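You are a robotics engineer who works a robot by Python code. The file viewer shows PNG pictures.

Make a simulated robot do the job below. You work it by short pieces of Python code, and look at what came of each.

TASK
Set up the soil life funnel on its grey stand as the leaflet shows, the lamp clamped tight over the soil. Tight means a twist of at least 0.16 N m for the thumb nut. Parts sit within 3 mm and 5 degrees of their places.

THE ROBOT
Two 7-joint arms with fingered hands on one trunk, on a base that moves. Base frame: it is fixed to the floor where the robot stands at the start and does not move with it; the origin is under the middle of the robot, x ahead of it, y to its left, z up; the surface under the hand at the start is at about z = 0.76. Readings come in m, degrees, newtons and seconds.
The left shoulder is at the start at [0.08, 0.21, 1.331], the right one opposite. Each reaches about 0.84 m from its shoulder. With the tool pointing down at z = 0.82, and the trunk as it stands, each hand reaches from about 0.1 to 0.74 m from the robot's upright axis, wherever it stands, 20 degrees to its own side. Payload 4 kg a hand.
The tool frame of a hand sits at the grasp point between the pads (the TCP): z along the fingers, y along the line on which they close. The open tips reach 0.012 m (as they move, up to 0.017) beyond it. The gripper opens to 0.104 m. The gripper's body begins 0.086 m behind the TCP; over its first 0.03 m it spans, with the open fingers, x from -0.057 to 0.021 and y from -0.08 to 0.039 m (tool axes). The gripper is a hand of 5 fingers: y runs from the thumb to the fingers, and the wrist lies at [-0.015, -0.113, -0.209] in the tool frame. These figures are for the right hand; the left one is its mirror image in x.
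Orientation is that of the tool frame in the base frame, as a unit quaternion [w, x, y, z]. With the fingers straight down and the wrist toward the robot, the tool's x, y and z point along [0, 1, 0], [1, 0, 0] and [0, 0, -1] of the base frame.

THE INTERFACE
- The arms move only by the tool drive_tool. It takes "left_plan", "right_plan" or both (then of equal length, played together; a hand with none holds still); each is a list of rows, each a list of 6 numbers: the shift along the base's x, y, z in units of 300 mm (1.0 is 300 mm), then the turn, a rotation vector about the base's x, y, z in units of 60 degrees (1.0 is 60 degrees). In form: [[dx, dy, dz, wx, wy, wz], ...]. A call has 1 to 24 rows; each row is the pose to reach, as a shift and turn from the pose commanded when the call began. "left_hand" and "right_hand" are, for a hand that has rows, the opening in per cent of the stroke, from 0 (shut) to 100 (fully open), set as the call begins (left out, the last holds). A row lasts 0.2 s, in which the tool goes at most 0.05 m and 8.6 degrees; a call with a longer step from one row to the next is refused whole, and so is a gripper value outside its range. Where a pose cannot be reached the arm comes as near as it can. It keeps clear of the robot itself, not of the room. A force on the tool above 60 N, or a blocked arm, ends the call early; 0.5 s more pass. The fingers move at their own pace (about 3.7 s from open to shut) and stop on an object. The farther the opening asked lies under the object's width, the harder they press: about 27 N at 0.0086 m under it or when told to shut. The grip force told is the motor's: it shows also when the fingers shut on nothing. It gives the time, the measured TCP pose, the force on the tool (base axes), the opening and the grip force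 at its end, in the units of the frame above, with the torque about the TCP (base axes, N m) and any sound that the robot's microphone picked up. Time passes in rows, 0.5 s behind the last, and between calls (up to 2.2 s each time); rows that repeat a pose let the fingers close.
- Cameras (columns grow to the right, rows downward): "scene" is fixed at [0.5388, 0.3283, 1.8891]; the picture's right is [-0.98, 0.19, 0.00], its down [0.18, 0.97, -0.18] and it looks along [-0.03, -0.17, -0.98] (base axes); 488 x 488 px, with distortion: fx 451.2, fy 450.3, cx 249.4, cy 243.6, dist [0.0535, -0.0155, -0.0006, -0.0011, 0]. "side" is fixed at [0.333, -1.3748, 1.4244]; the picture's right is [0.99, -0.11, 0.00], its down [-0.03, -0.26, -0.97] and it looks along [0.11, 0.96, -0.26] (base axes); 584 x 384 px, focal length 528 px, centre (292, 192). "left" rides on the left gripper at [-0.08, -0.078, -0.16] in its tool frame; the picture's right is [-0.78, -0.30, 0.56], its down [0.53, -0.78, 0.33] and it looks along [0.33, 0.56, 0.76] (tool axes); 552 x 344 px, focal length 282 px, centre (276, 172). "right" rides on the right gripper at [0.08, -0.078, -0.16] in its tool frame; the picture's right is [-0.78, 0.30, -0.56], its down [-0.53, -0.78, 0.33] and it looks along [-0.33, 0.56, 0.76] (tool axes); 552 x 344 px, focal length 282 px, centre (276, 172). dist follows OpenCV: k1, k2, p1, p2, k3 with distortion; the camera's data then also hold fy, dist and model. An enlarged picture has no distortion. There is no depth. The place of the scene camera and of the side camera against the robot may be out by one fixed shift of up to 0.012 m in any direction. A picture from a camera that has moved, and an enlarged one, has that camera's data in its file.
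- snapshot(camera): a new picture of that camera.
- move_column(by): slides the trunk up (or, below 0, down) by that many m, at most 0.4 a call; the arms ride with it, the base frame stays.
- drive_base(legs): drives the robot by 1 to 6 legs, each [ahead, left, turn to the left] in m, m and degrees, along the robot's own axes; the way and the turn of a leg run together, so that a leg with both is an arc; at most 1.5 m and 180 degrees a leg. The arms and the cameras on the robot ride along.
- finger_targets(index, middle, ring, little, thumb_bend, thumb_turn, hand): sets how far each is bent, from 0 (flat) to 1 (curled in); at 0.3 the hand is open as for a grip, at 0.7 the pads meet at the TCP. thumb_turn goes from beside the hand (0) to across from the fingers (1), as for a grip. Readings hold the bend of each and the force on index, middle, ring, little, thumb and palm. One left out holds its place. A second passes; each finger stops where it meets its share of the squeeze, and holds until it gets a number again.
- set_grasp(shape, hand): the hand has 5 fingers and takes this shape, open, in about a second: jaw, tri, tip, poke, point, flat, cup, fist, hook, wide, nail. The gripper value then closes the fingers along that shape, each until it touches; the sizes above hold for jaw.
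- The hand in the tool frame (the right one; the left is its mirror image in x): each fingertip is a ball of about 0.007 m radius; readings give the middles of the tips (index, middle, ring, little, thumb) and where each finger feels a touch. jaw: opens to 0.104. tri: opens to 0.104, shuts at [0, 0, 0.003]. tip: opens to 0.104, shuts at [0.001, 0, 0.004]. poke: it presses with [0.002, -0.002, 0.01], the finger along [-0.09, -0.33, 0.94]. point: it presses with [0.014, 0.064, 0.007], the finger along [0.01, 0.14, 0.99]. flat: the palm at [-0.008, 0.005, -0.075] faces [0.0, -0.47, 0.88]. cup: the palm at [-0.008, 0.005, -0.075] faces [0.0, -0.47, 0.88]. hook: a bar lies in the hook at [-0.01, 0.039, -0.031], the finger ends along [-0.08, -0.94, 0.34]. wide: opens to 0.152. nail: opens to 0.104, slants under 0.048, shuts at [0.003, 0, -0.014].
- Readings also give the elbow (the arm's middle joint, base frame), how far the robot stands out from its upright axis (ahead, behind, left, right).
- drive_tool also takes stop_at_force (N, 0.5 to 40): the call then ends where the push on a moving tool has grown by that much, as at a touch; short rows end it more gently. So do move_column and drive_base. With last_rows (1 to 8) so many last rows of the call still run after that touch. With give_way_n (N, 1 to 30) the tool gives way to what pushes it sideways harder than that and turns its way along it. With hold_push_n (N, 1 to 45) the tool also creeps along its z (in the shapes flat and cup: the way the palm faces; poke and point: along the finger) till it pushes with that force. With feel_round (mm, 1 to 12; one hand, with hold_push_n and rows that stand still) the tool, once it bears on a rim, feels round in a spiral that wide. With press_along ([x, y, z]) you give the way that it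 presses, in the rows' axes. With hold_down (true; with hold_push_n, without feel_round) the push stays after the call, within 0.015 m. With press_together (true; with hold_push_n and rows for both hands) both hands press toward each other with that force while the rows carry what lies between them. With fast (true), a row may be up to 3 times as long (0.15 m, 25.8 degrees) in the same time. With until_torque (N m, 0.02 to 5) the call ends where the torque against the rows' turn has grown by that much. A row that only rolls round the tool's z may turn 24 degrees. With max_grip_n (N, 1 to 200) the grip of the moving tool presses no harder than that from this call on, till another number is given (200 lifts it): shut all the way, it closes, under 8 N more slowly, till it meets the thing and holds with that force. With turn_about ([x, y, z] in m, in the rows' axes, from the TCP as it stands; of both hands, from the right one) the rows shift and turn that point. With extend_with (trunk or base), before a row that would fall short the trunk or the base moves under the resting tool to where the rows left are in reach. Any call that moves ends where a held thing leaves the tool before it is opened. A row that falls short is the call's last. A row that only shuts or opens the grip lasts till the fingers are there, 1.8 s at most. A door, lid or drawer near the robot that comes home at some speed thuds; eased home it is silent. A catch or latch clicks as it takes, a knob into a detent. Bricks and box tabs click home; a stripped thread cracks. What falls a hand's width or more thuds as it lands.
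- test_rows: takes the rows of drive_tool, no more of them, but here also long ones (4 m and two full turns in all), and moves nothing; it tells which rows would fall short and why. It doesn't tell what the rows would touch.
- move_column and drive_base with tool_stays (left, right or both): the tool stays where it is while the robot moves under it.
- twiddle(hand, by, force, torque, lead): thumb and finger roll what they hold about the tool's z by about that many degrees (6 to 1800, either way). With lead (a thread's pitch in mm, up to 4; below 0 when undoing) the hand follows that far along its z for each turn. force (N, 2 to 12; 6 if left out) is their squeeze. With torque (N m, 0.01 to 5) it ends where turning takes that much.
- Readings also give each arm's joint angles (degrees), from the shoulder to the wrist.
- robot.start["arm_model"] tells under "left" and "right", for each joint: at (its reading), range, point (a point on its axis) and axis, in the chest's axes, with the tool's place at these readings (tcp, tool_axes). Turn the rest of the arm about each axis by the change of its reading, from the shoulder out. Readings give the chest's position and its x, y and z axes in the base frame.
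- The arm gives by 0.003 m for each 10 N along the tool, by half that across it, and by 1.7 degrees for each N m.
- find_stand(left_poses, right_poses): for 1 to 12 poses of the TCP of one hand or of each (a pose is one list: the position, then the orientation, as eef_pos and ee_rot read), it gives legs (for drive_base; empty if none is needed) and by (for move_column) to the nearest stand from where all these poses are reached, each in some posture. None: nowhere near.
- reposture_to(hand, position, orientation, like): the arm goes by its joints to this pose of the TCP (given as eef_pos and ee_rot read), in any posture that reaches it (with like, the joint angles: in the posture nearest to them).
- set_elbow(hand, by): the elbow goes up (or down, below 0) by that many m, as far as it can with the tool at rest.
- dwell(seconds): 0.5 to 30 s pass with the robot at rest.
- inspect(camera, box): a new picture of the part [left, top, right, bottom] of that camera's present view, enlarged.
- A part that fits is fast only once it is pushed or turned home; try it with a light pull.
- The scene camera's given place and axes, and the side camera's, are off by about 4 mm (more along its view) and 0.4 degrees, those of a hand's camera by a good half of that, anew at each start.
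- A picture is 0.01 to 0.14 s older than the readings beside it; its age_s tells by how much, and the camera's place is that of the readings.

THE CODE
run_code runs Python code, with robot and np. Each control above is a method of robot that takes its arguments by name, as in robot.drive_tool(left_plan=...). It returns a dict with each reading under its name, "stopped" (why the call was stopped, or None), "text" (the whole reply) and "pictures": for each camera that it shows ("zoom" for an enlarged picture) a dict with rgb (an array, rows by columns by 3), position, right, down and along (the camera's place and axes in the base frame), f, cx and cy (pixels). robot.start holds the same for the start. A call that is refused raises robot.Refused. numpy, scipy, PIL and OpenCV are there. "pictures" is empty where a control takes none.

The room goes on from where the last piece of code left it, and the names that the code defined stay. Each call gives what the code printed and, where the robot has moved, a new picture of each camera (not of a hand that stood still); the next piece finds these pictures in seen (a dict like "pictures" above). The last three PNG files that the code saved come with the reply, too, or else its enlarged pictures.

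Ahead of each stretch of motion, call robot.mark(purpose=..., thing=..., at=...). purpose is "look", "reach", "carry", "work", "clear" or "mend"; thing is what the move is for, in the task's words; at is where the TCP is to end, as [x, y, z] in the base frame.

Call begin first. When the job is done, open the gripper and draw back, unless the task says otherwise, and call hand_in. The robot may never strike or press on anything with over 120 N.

Request:
begin()

```text
The code runs in /workdir/runs/start0.
time: 0.0
left_eef_pos: [0.4264, 0.3769, 1.2113]
left_ee_rot: [-0.001, 0.708, 0.707, -0.001]
left_contact_force: [0.1, 0.2, 1.0]
left_wrist_torque: [-0.01, 0.01, -0.02]
left_gripper_width: 0.1037
left_finger_force: 0.1
left_shape: jaw
left_bend: [0.3, 0.3, 0.3, 0.3, 0.3, 0.97]
left_finger forces: [0.1, 0.1, 0.0, 0.0, 0.0, 0.0]
left_fingertips: [[-0.0059, 0.0577, 0.0035], [0.0103, 0.0589, 0.0033], [0.0276, 0.0602, -0.0001], [0.0433, 0.0579, -0.0186], [0.0007, -0.0588, 0.0014]]
left_joint angles: [62.7, 57.0, -28.5, 111.3, 52.6, -115.4, 4.9]
left_elbow: [0.1833, 0.4274, 1.1546]
right_eef_pos: [0.5235, -0.0627, 1.1524]
right_ee_rot: [0.0, 0.708, 0.707, -0.001]
right_contact_force: [-0.2, 0.5, 0.3]
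right_wrist_torque: [-0.01, 0.01, 0.0]
right_gripper_width: 0.1033
right_finger_force: 0.0
right_shape: jaw
right_bend: [0.3, 0.3, 0.3, 0.3, 0.3, 0.97]
right_finger forces: [0.0, 0.0, 0.1, 0.1, 0.0, 0.0]
right_fingertips: [[0.0052, 0.0578, 0.0021], [-0.0116, 0.0589, 0.004], [-0.0286, 0.0584, -0.0002], [-0.0436, 0.0572, -0.0193], [-0.0003, -0.059, 0.0026]]
right_joint angles: [-45.6, 50.1, 31.6, 100.4, -33.9, -102.4, -4.4]
right_elbow: [0.2266, -0.046, 1.1243]
trunk travel left (down, up): [-0.706, 0.134]
robot x, y, heading: [-0.006, 0.0019, -0.0]
stands out: [0.599, 0.27, 0.501, 0.299]
chest position: [0.0033, 0.0023, 1.3307]
chest axes: [[1.0, 0.0, -0.0023], [0.0, 1.0, -0.0014], [0.0023, 0.0014, 1.0]]
at 0 s; pictures: scene, right, left, side
```

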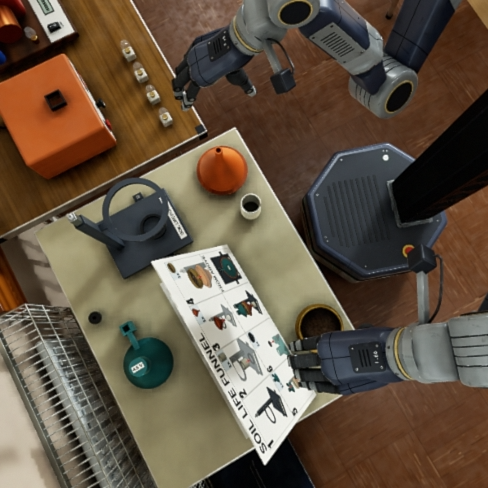

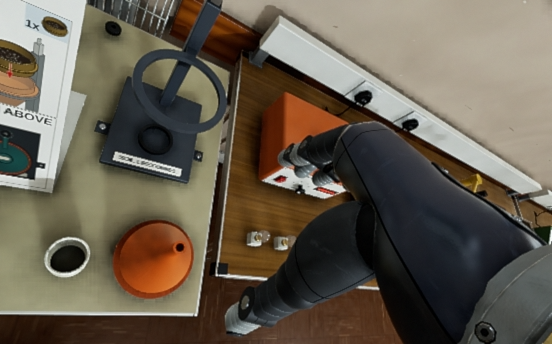

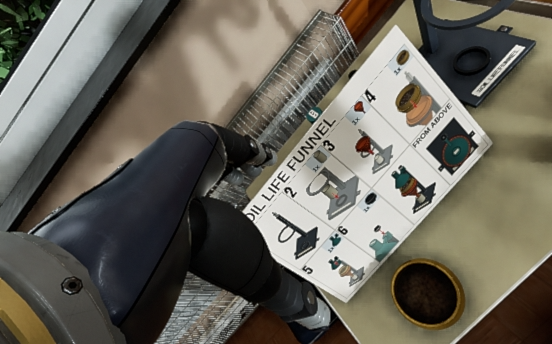

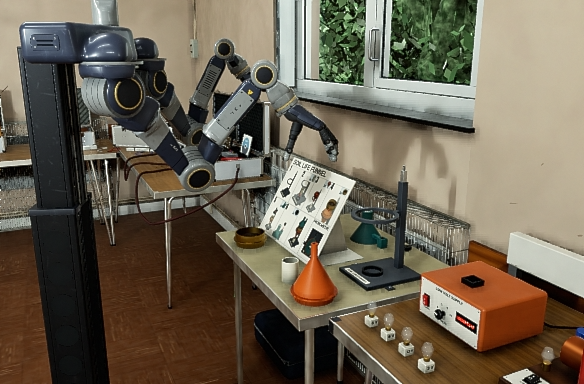

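```python
from PIL import Image
import cv2
print(robot.start.keys())
for k,v in robot.start['pictures'].items():
    print(k,{a:(b if a!='rgb' else b.shape) for a,b in v.items()})
r=robot.inspect(camera='left',box=[235,20,500,310])
print({a:(b if a!='rgb' else b.shape) for a,b in r['pictures']['zoom'].items()})
r=robot.inspect(camera='scene',box=[140,235,330,470])
print(robot.start['arm_model'])
```

```text
dict_keys(['stopped', 'text', 'time', 'left_eef_pos', 'left_ee_rot', 'left_contact_force', 'left_wrist_torque', 'left_gripper_width', 'left_finger_force', 'left_shape', 'left_bend', 'left_finger forces', 'left_fingertips', 'left_joint angles', 'left_elbow', 'right_eef_pos', 'right_ee_rot', 'right_contact_force', 'right_wrist_torque', 'right_gripper_width', 'right_finger_force', 'right_shape', 'right_bend', 'right_finger forces', 'right_fingertips', 'right_joint angles', 'right_elbow', 'trunk travel left (down, up)', 'robot x, y, heading', 'stands out', 'chest position', 'chest axes', 'pictures', 'arm_model'])
scene {'position': array([0.5388, 0.3283, 1.8891]), 'right': array([-0.9824,  0.1866,  0.    ]), 'down': array([ 0.1836,  0.9668, -0.1778]), 'along': array([-0.0332, -0.1746, -0.9841]), 'f': 451.2, 'cx': 249.4, 'cy': 243.6, 'fy': 450.3, 'dist': array([ 0.0535, -0.0155, -0.0006, -0.0011,  0.    ]), 'model': 'radial', 'age_s': 0.084, 'rgb': (488, 488, 3)}
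right {'position': array([0.4456, 0.0164, 1.3114]), 'right': array([ 0.2959, -0.7756,  0.5576]), 'down': array([-0.7767, -0.5351, -0.3322]), 'along': array([ 0.5561, -0.3348, -0.7607]), 'f': 281.8, 'cx': 276.0, 'cy': 172.0, 'age_s': 0.097, 'rgb': (344, 552, 3)}
left {'position': array([0.3464, 0.298 , 1.3717]), 'right': array([-0.2974, -0.7771, -0.5547]), 'down': array([-0.7779,  0.5341, -0.3312]), 'along': array([ 0.5536,  0.3329, -0.7633]), 'f': 281.8, 'cx': 276.0, 'cy': 172.0, 'age_s': 0.114, 'rgb': (344, 552, 3)}
side {'position': array([ 0.333 , -1.3748,  1.4244]), 'right': array([ 0.9938, -0.1107,  0.    ]), 'down': array([-0.0288, -0.2581, -0.9657]), 'along': array([ 0.1069,  0.9598, -0.2597]), 'f': 527.5, 'cx': 292.0, 'cy': 192.0, 'age_s': 0.111, 'rgb': (384, 584, 3)}
{'position': array([0.3464, 0.298 , 1.3717]), 'right': array([-0.2974, -0.7771, -0.5547]), 'down': array([-0.7779,  0.5341, -0.3312]), 'along': array([ 0.5536,  0.3329, -0.7633]), 'f': 334.3, 'cx': 224.6, 'cy': 180.3, 'age_s': 0.114, 'rgb': (344, 552, 3)}
{'left': {'at': [62.7, 56.95, -28.51, 111.3, 52.57, -115.39, 4.88], 'range': [[-107.0, 107.0], [-66.0, 124.0], [-147.0, 147.0], [2.0, 147.0], [-164.0, 164.0], [-115.0, 115.0], [-172.0, 172.0]], 'point': [[0.0767, 0.208, 0.0706], [0.0769, 0.2081, 0.0006], [0.1116, 0.2752, -0.0483], [0.1798, 0.4277, -0.1772], [0.2119, 0.4047, -0.0874], [0.3054, 0.3885, 0.0932], [0.3477, 0.3887, 0.0374]], 'axis': [[-0.0023, -0.0014, 1.0], [0.8886, -0.4587, 0.0014], [-0.3858, -0.7456, 0.5434], [0.6623, -0.6338, -0.3995], [-0.4582, 0.0792, -0.8853], [-0.0681, -0.9962, -0.0538], [-0.6041, -0.0017, 0.7969]], 'slides': [False, False, False, False, False, False, False], 'tcp': [0.4194, 0.374, -0.1158], 'tool_axes': [[0.0003, 1.0, 0.0024], [1.0, -0.0003, 0.0029], [0.0029, 0.0024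, -1.0]]}, 'right': {'at': [-45.55, 50.05, 31.58, 100.38, -33.89, -102.38, -4.4], 'range': [[-107.0, 107.0], [-66.0, 124.0], [-147.0, 147.0], [2.0, 147.0], [-164.0, 164.0], [-115.0, 115.0], [-172.0, 172.0]], 'point': [[0.0767, -0.212, 0.07], [0.0769, -0.2119, 0.0], [0.1253, -0.1626, -0.0576], [0.2233, -0.0479, -0.2051], [0.272, -0.0661, -0.122], [0.4037, -0.0816, 0.033], [0.4461, -0.0815, -0.0228]], 'axis': [[0.0023, 0.0014, -1.0], [0.7139, -0.7002, 0.0007], [0.5383, 0.5482, -0.6401], [0.3737, -0.836, -0.4017], [0.646, -0.0762, 0.7595], [-0.061, -0.997, -0.0482], [0.6047, 0.0015, -0.7964]], 'slides': [False, False, False, False, False, False, False], 'tcp': [0.518, -0.0662, -0.1758], 'tool_axes': [[-0.0001, 1.0, 0.0018], [1.0, 0.0001, 0.0036], [0.0036, 0.0018, -1.0]]}}
at 0 s; pictures: 002_zoom.png, 003_zoom.png
```

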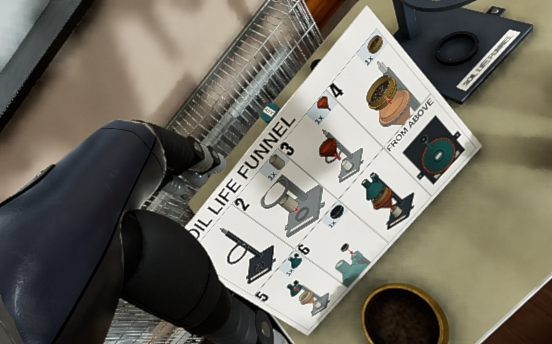

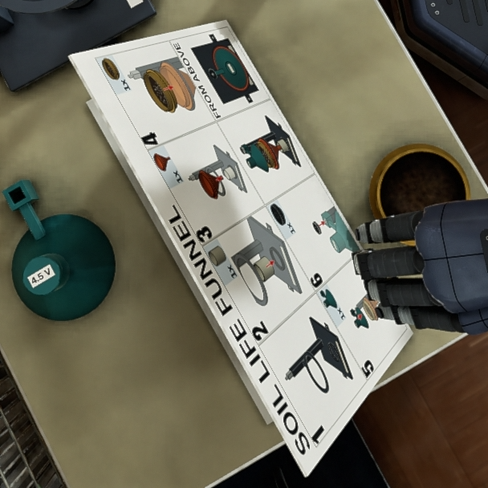

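```python
from scipy.spatial.transform import Rotation as Rot
def ray(c,u,v):
    f=c['f']; fy=c.get('fy',f)
    if 'dist' in c and c['dist'] is not None:
        K=np.array([[f,0,c['cx']],[0,fy,c['cy']],[0,0,1.]])
        p=cv2.undistortPoints(np.array([[[u,v]]],float),K,np.array(c['dist'],float))[0,0]
        x,y=p
    else:
        x=(u-c['cx'])/f; y=(v-c['cy'])/fy
    d=np.array(c['along'])+x*np.array(c['right'])+y*np.array(c['down'])
    return np.array(c['position'],float),d/np.linalg.norm(d)
def proj(c,P):
    P=np.asarray(P,float); Q=P-np.array(c['position'])
    z=Q@np.array(c['along']); x=Q@np.array(c['right'])/z; y=Q@np.array(c['down'])/z
    f=c['f']; fy=c.get('fy',f)
    if 'dist' in c and c['dist'] is not None:
        k1,k2,p1,p2,k3=c['dist']; r2=x*x+y*y
        s=1+k1*r2+k2*r2*r2+k3*r2**3
        x,y=x*s+2*p1*x*y+p2*(r2+2*x*x), y*s+p1*(r2+2*y*y)+2*p2*x*y
    return np.stack([f*x+c['cx'],fy*y+c['cy']],-1)
def onz(c,u,v,z):
    o,d=ray(c,u,v); return o+d*(z-o[2])/d[2]
def tri(*obs):
    A=np.zeros((3,3));b=np.zeros(3);rs=[]
    for c,u,v in obs:
        o,d=ray(c,u,v);M=np.eye(3)-np.outer(d,d);A+=M;b+=M@o;rs.append((o,M))
    P=np.linalg.solve(A,b)
    return P,[round(float(np.linalg.norm(M@(P-o))),4) for o,M in rs]
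S=robot.start['pictures']
np.set_printoptions(precision=4,suppress=True)
TR=tri((S['scene'],151.5,262),(S['left'],397,25.5),(S['side'],356,180))
BR=tri((S['scene'],227,245.5),(S['left'],493,144))
TL=tri((S['scene'],265,464),(S['side'],294,154))
BL=tri((S['scene'],316,395),(S['left'],346,302))
print(TR,BR,TL,BL)
def zoom(cam,box):
    return robot.inspect(camera=cam,box=[int(b) for b in box])['pictures']['zoom']
def rectify(cam,O,U,V,W,H,tiles):
    uu,vv=np.meshgrid(np.linspace(-.02,1.02,W),np.linspace(-.02,1.02,H))
    P=O+uu[...,None]*U+vv[...,None]*V
    out=np.zeros((H,W,3),np.uint8); best=np.full((H,W),-1e9)
    for z in tiles:
        p=proj(z,P).astype(np.float32); h,w=z['rgb'].shape[:2]
        sc=np.minimum(np.minimum(p[...,0],w-1-p[...,0]),np.minimum(p[...,1],h-1-p[...,1]))
        im=cv2.remap(z['rgb'],p[...,0],p[...,1],cv2.INTER_CUBIC)
        m=(sc>0)&(sc>best); out[m]=im[m]; best[m]=sc[m]
    return out
tiles=[]
for x in range(235,500,75):
    for y in range(20,300,50):
        tiles.append(zoom('left',[x,y,min(x+92,552),y+57]))
U=BR[0]-BL[0];V=BR[0]-TR[0];O=TR[0]-U
im=rectify('left',O,U,V,1500,1050,tiles)
Image.fromarray(im).save('leaf_left.png')
tiles2=[]
for x in range(145,320,65):
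    for y in range(240,470,65):
        tiles2.append(zoom('scene',[x,min(y,406),x+81,min(y,406)+81]))
im=rectify('scene',O,U,V,1500,1050,tiles2)
Image.fromarray(im).save('leaf_scene.png')
```

```text
(array([0.7   , 0.1789, 1.0305]), [0.0027, 0.0089, 0.0079]) (array([0.5585, 0.1255, 0.7585]), [0.0037, 0.0037]) (array([0.5563, 0.5642, 1.0474]), [0.0003, 0.0003]) (array([0.4148, 0.5161, 0.7761]), [0.0002, 0.0002])
at 0 s; pictures: leaf_left.png, leaf_scene.png
```

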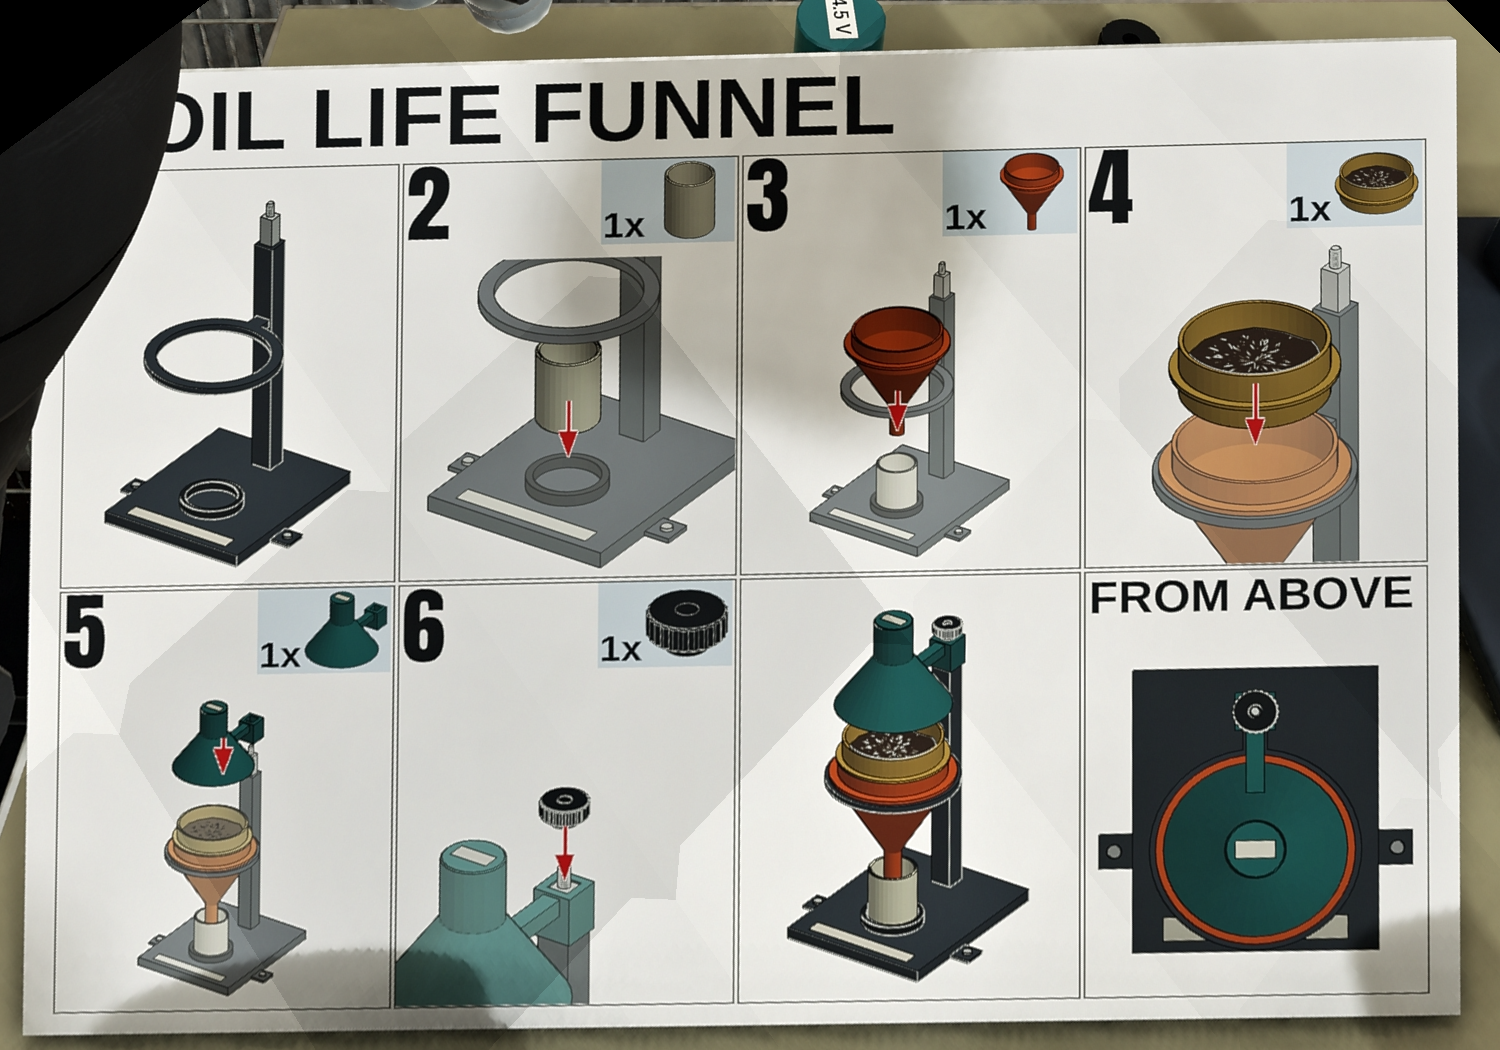

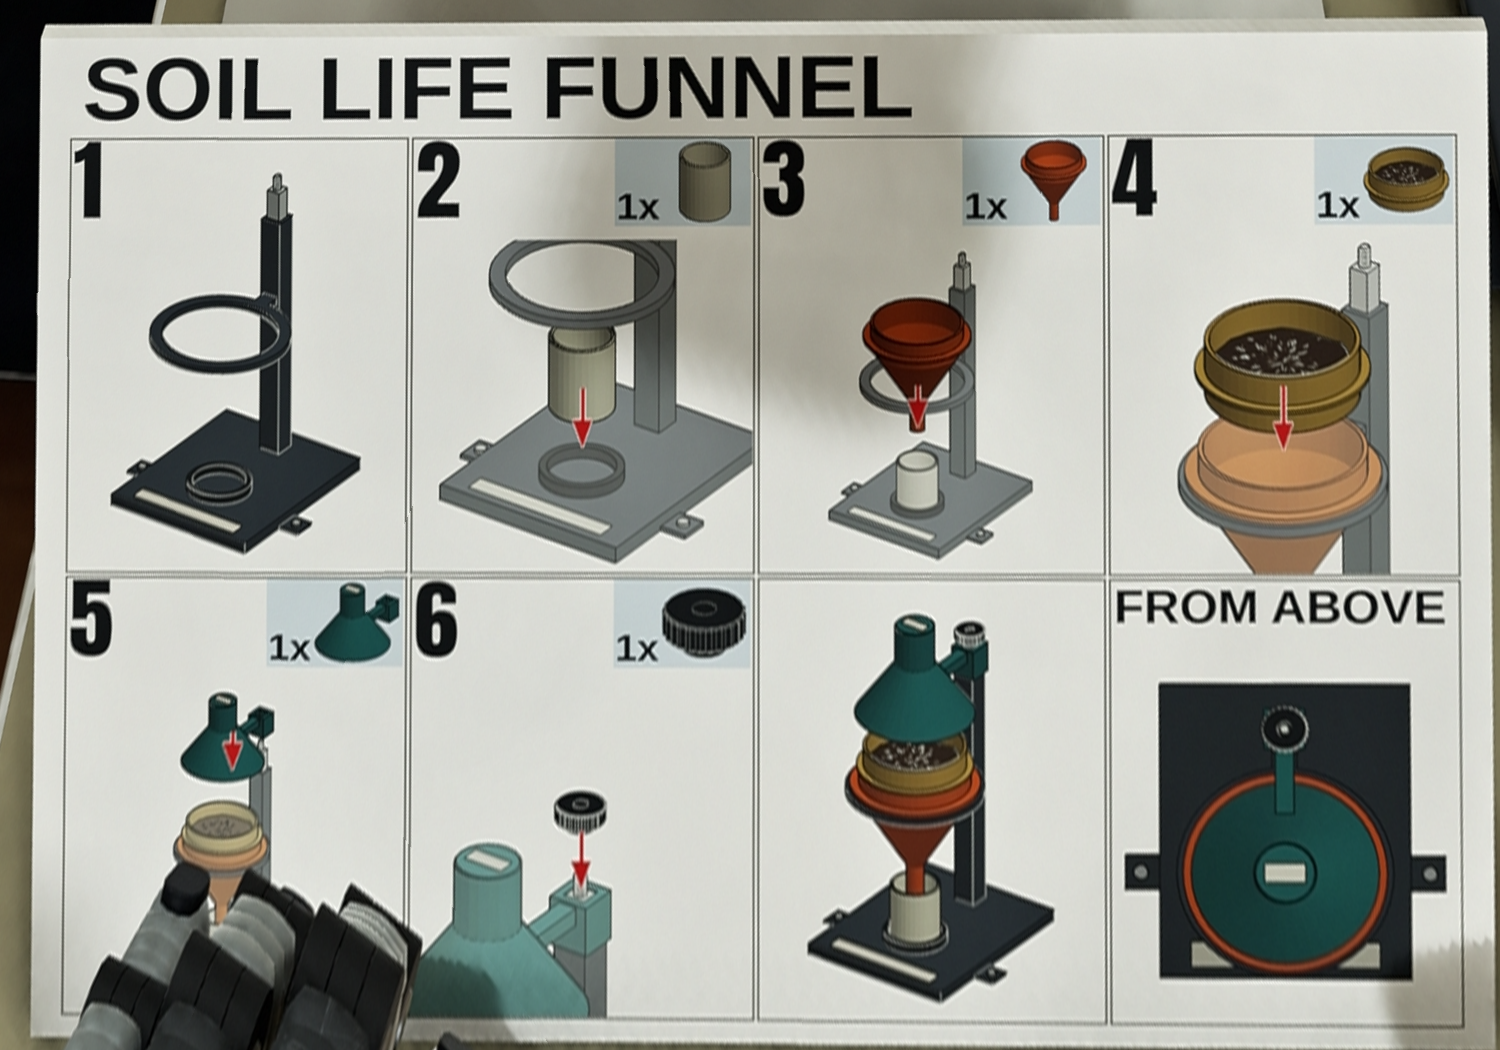

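```python
def big(z,s=2,grid=True,step=50):
    im=cv2.resize(z['rgb'],None,fx=s,fy=s,interpolation=cv2.INTER_CUBIC)
    return im
def gam(im,g=0.7):
    return (255*(im/255.)**g).astype(np.uint8)
def save(name,*ims):
    h=max(i.shape[0] for i in ims)
    ims=[np.pad(i,((0,h-i.shape[0]),(0,0),(0,0))) for i in ims]
    Image.fromarray(np.hstack(ims)).save(name)
Z={}
Z['sc_all']=zoom('scene',[50,130,290,370])
Z['sd_all']=zoom('side',[220,150,460,310])
Z['r_all']=zoom('right',[0,0,320,200])
save('a.png',gam(big(Z['sc_all'])))
save('b.png',gam(big(Z['sd_all'])))
save('c.png',gam(big(Z['r_all'])))
```

```text
at 0 s; pictures: a.png, b.png, c.png
```

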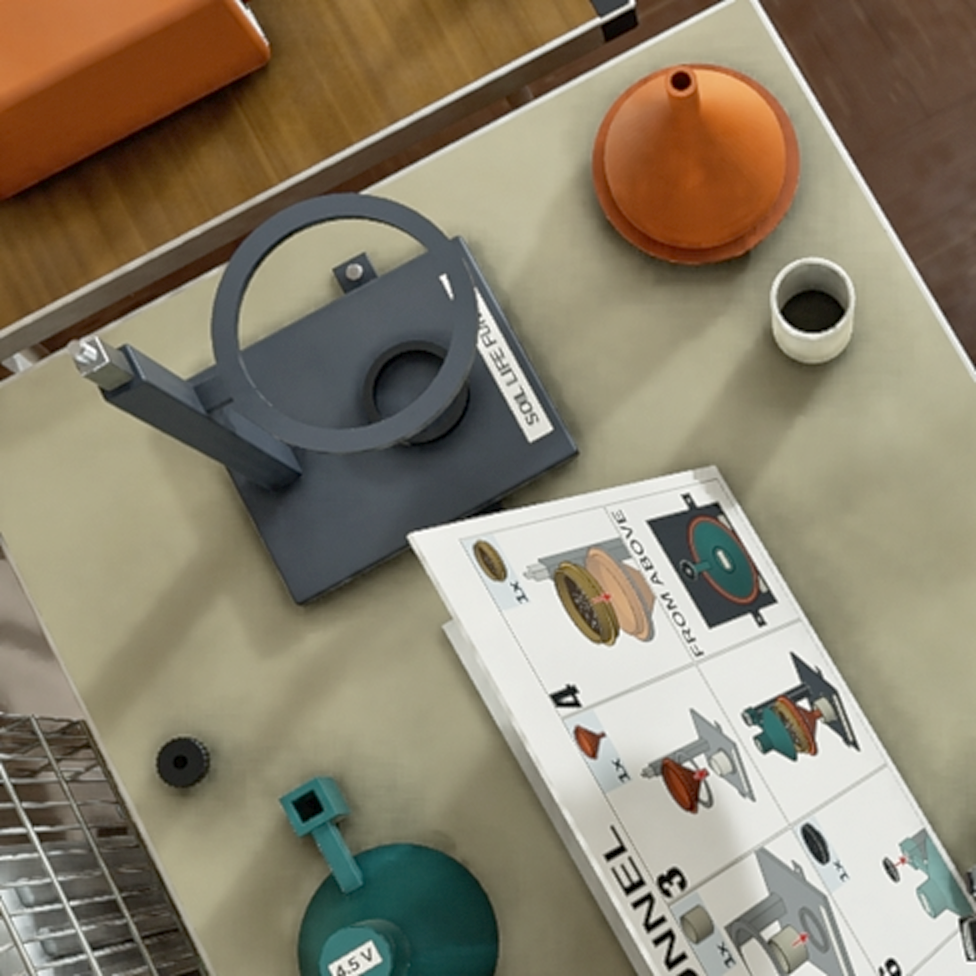

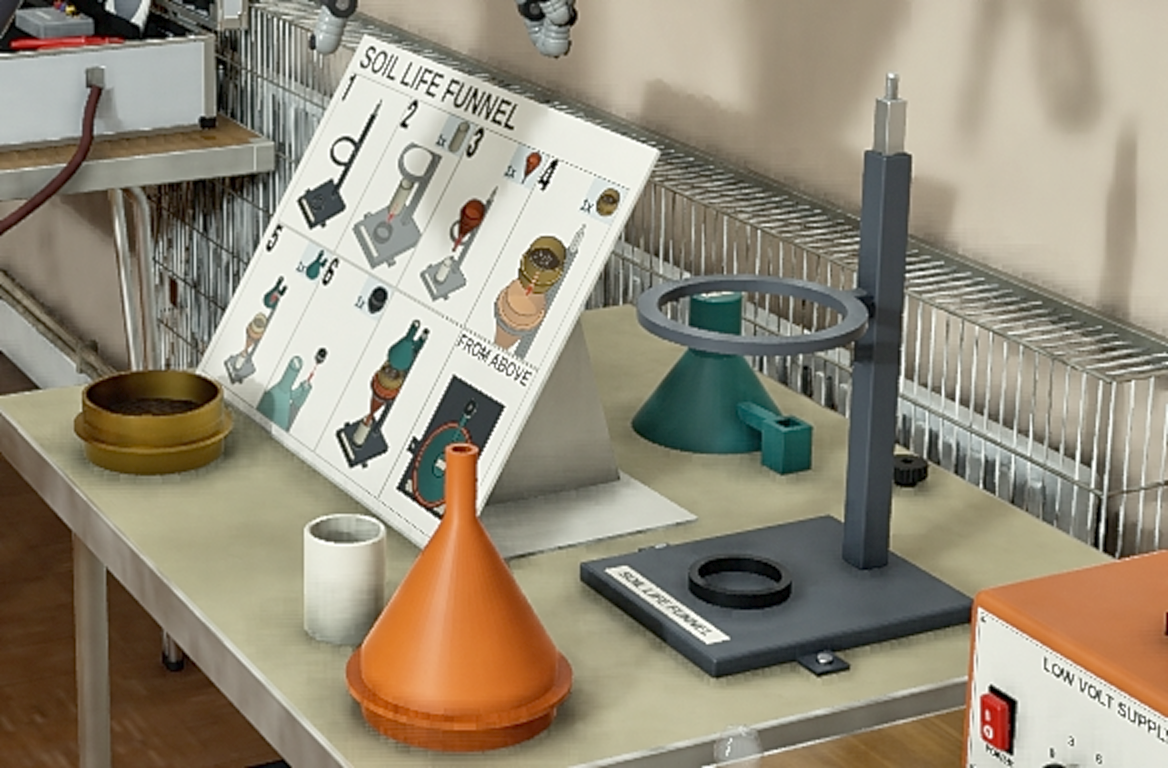

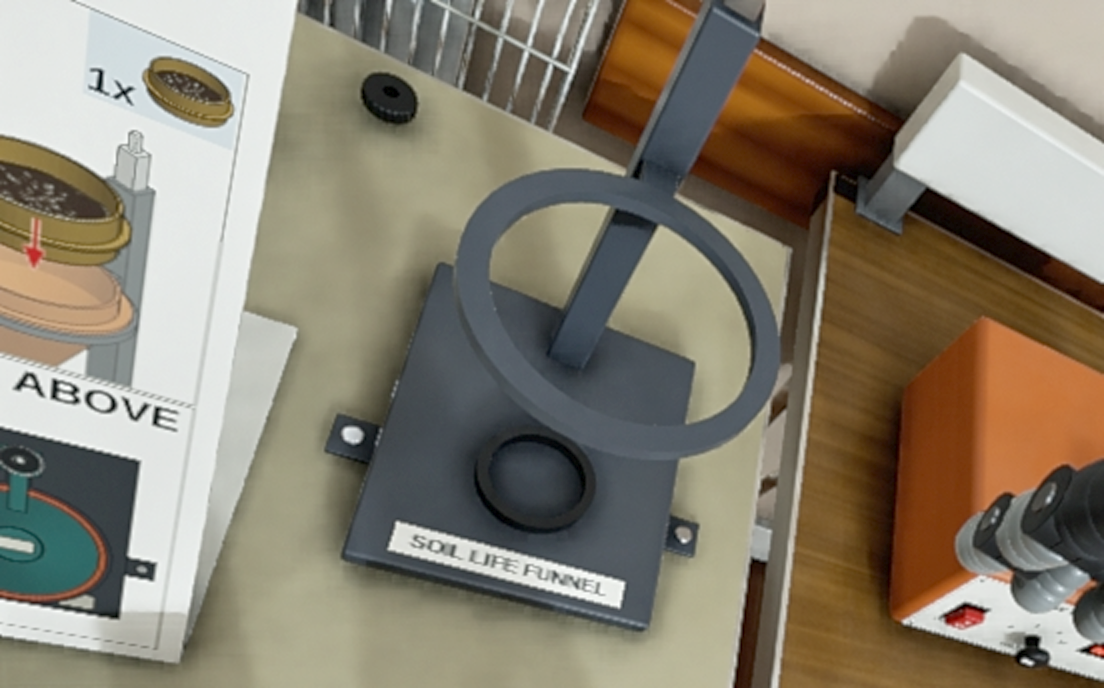

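```python
Z['sc_cf']=zoom('scene',[185,138,275,228])
Z['sd_cf']=zoom('side',[255,236,365,308])
Z['r_cf']=zoom('right',[38,205,200,306])
save('a.png',gam(big(Z['sc_cf'])))
save('b.png',gam(big(Z['sd_cf'])))
save('c.png',gam(big(Z['r_cf'])))
```

```text
at 0 s; pictures: a.png, b.png, c.png
```

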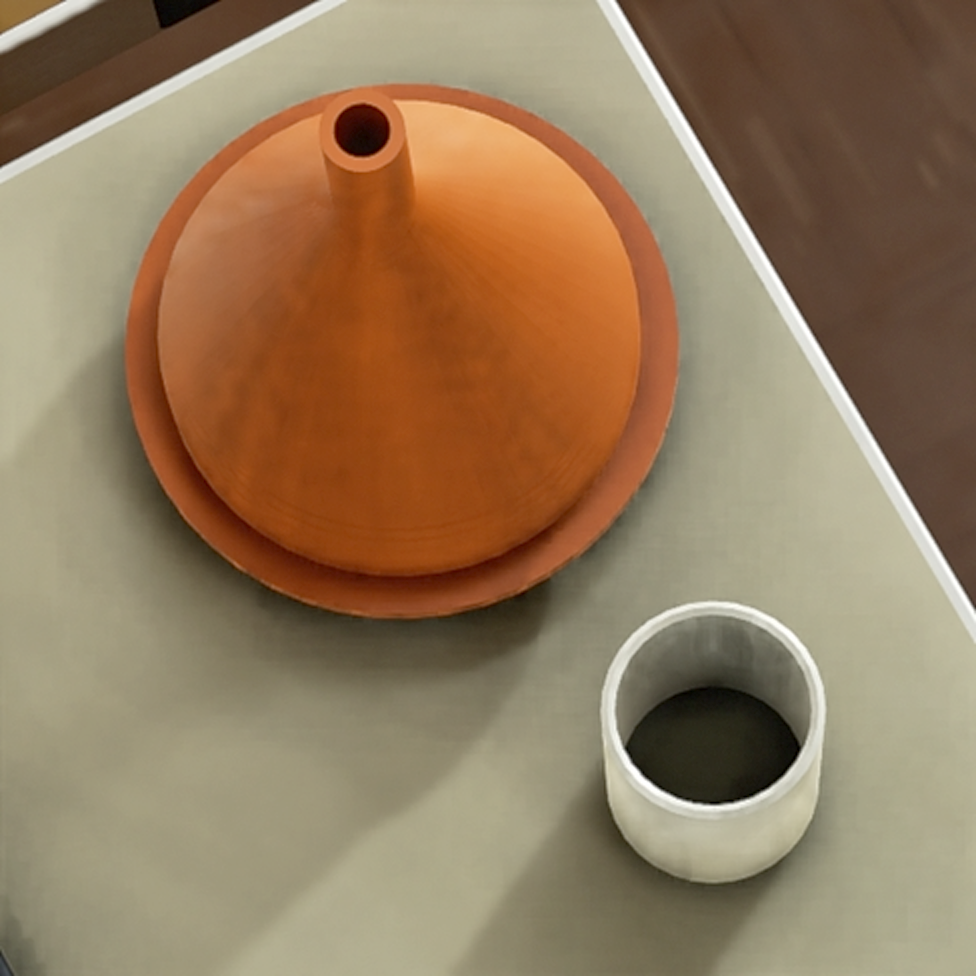

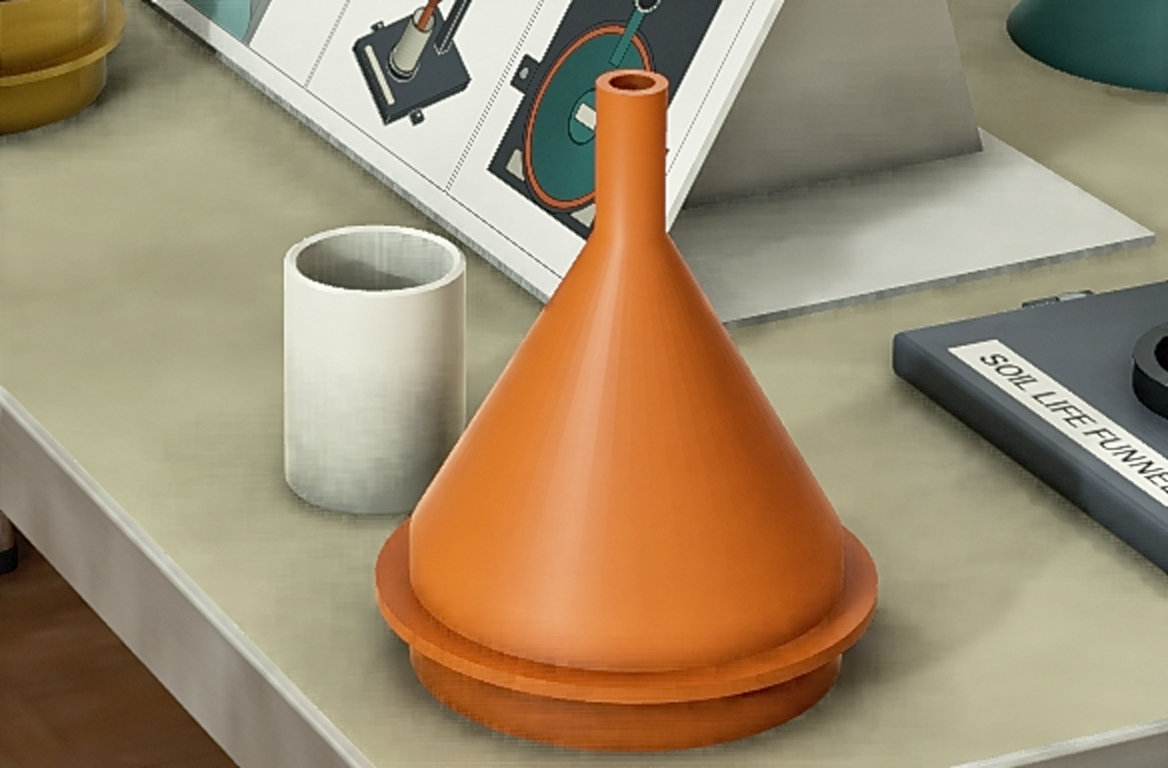

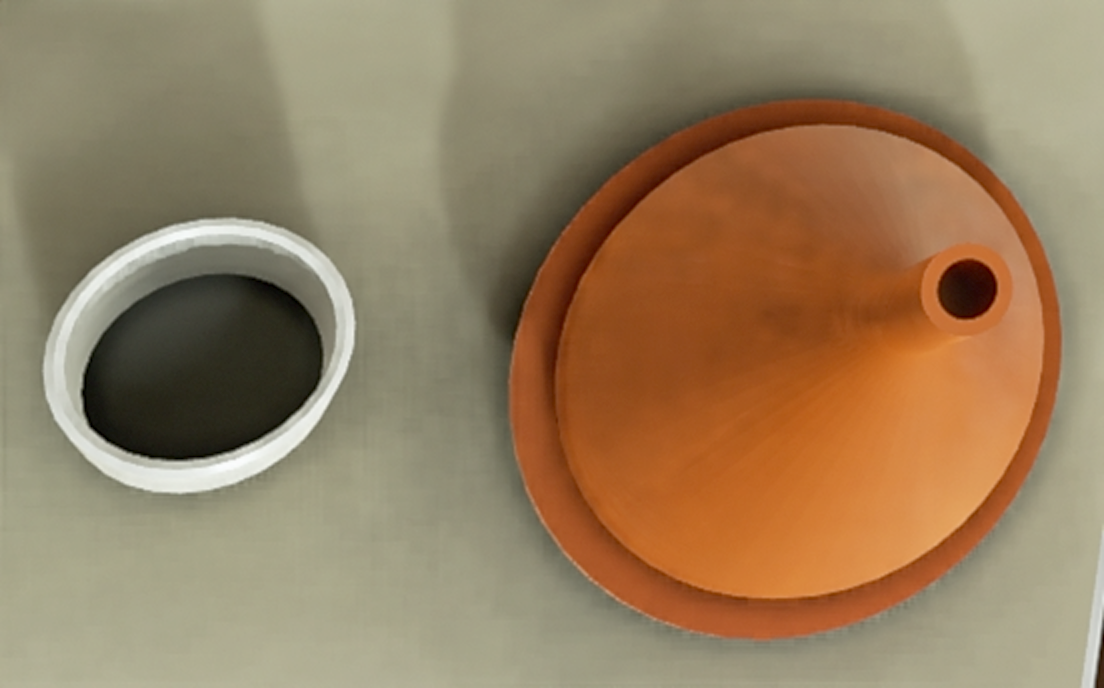

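```python
Z['sc_st']=zoom('scene',[90,172,200,282])
Z['sd_st']=zoom('side',[330,236,430,302])
Z['r_st']=zoom('right',[60,70,250,188])
save('a.png',gam(big(Z['sc_st']),.55))
save('b.png',gam(big(Z['sd_st']),.55))
save('c.png',gam(big(Z['r_st']),.55))
```

```text
at 0 s; pictures: a.png, b.png, c.png
```

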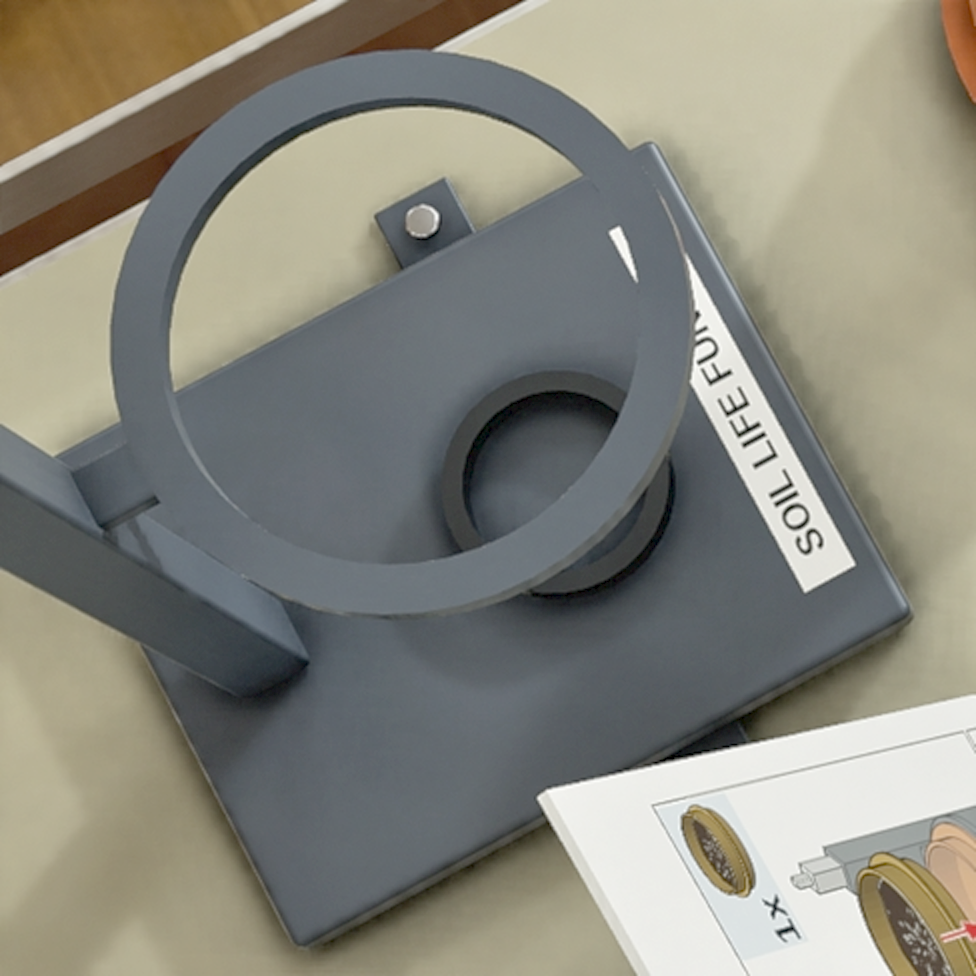

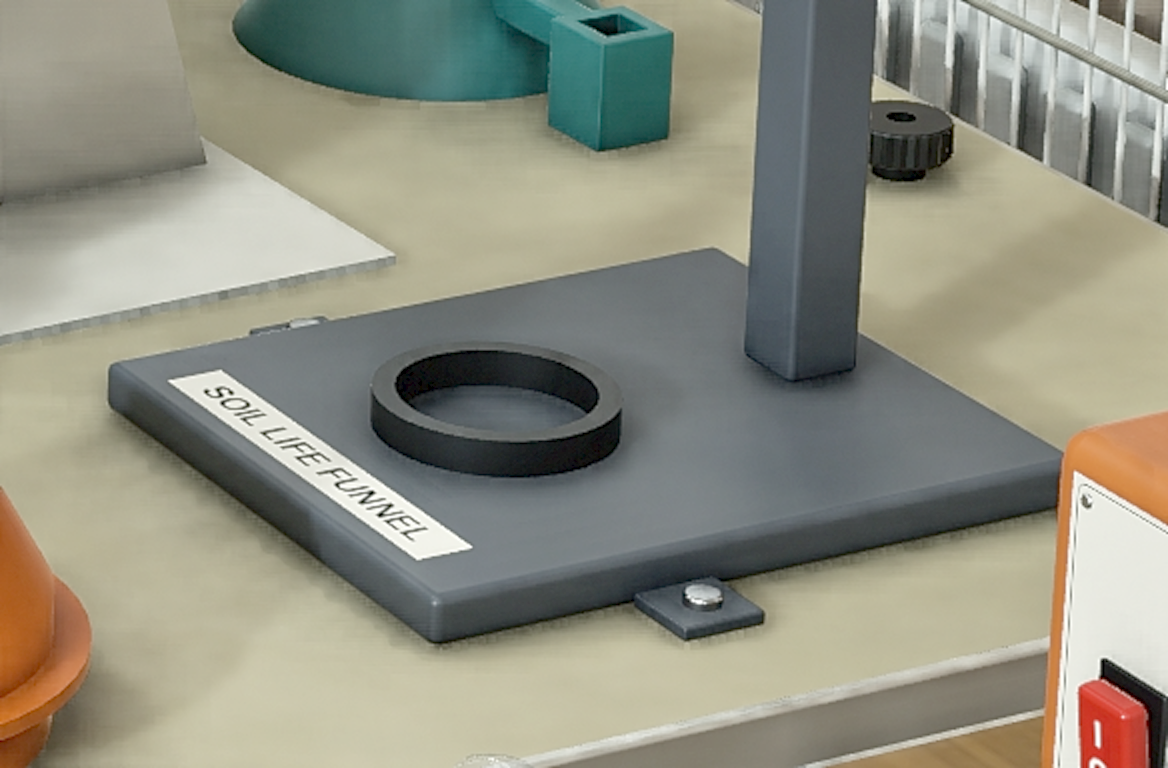

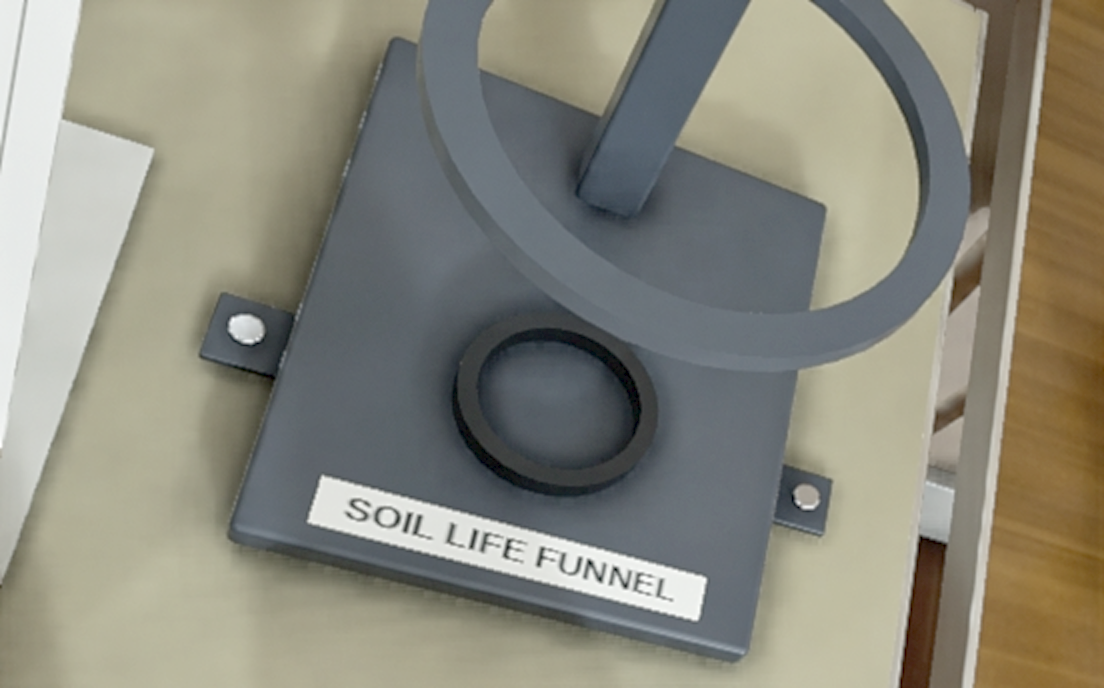

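```python
Z['sc_top']=zoom('scene',[55,190,125,260])
Z['sd_top']=zoom('side',[335,160,435,226])
Z['sc_lamp']=zoom('scene',[82,298,182,398])
save('a.png',gam(big(Z['sc_top']),.6))
save('b.png',gam(big(Z['sd_top']),.6))
save('c.png',gam(big(Z['sc_lamp']),.6))
```

```text
at 0 s; pictures: a.png, b.png, c.png
```

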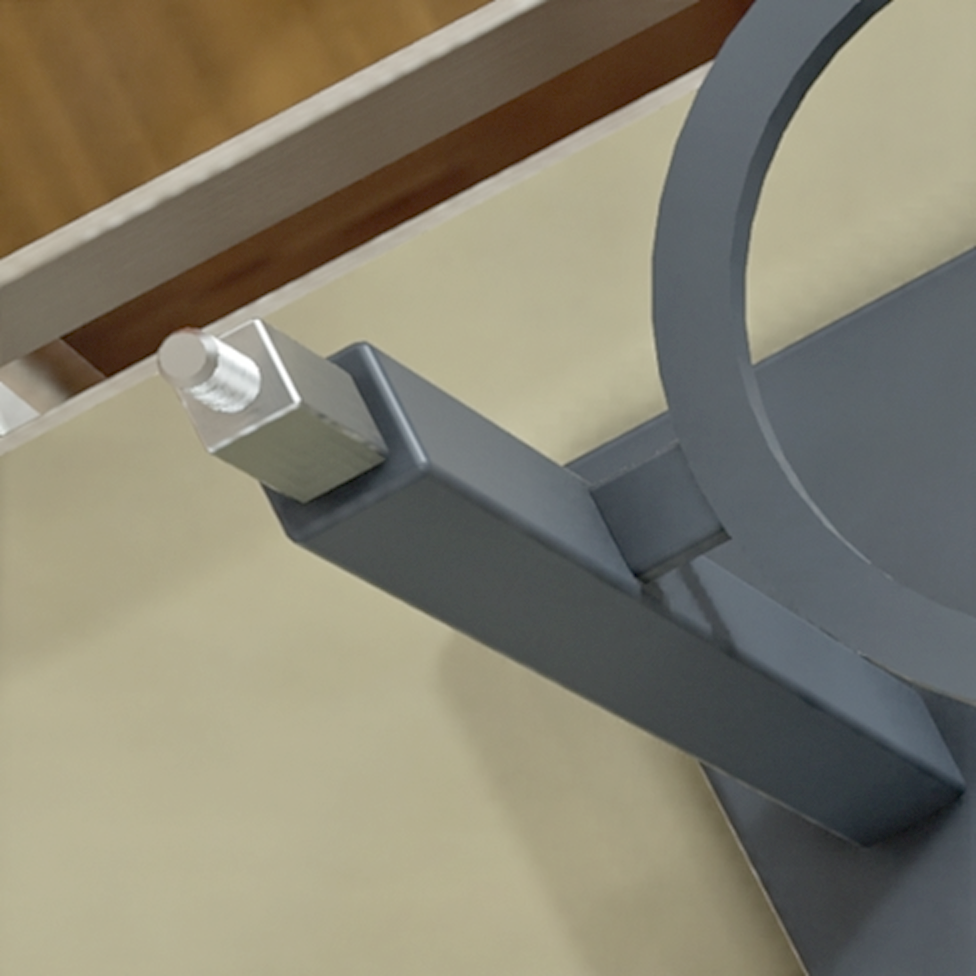

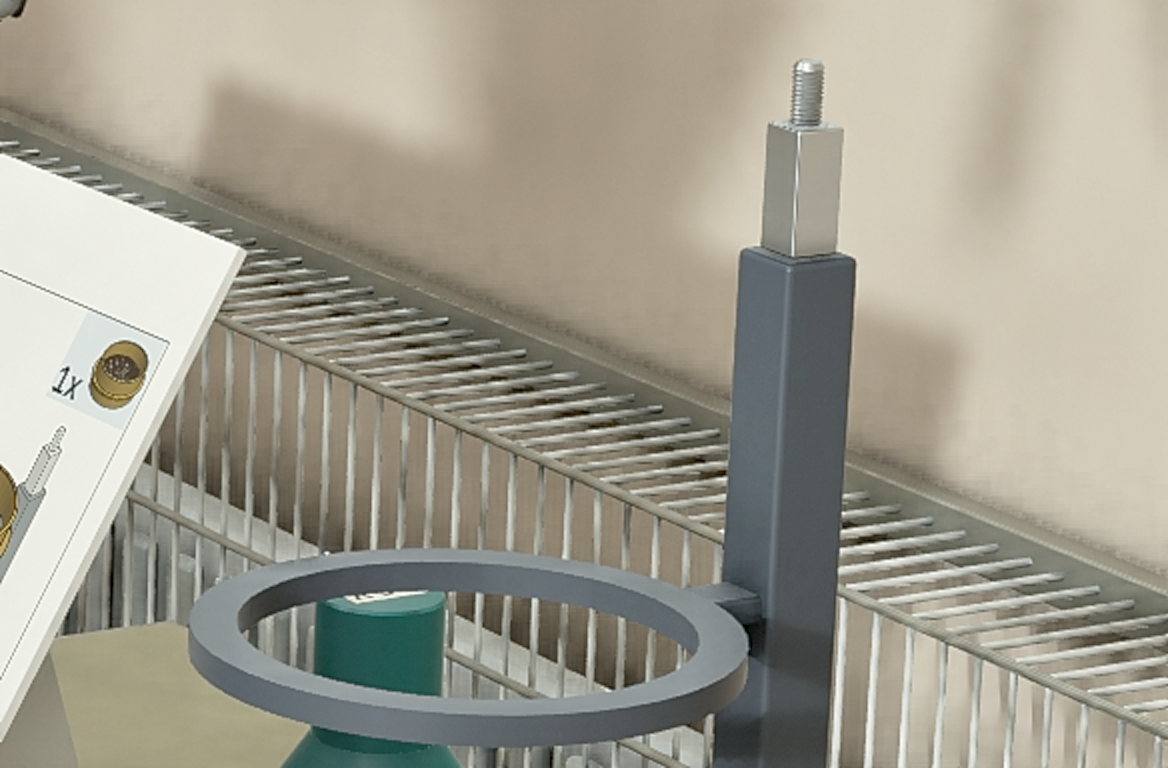

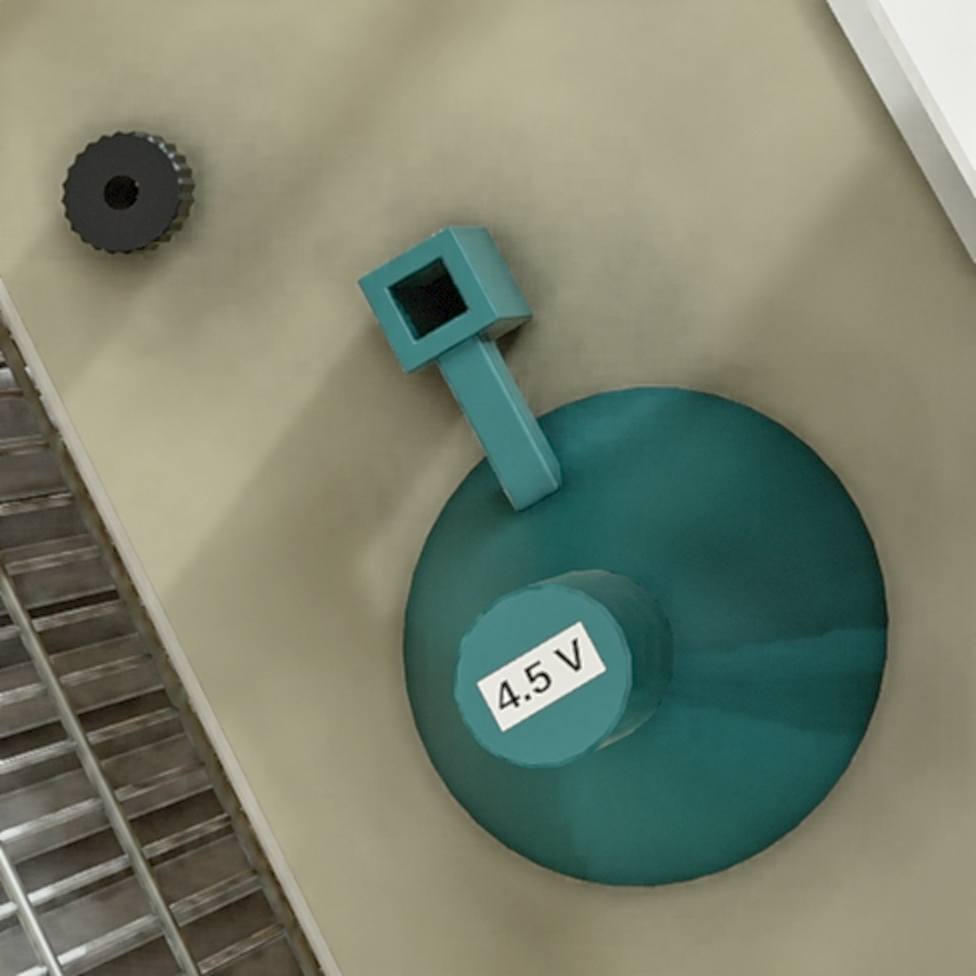

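```python
Z['sc_sv']=zoom('scene',[280,292,360,372])
Z['sd_sv']=zoom('side',[210,212,300,271])
Z['l_sv']=zoom('left',[350,245,505,341])
save('a.png',gam(big(Z['sc_sv']),.6))
save('b.png',gam(big(Z['sd_sv']),.6))
save('c.png',gam(big(Z['l_sv']),.6))
```

```text
at 0 s; pictures: a.png, b.png, c.png
```

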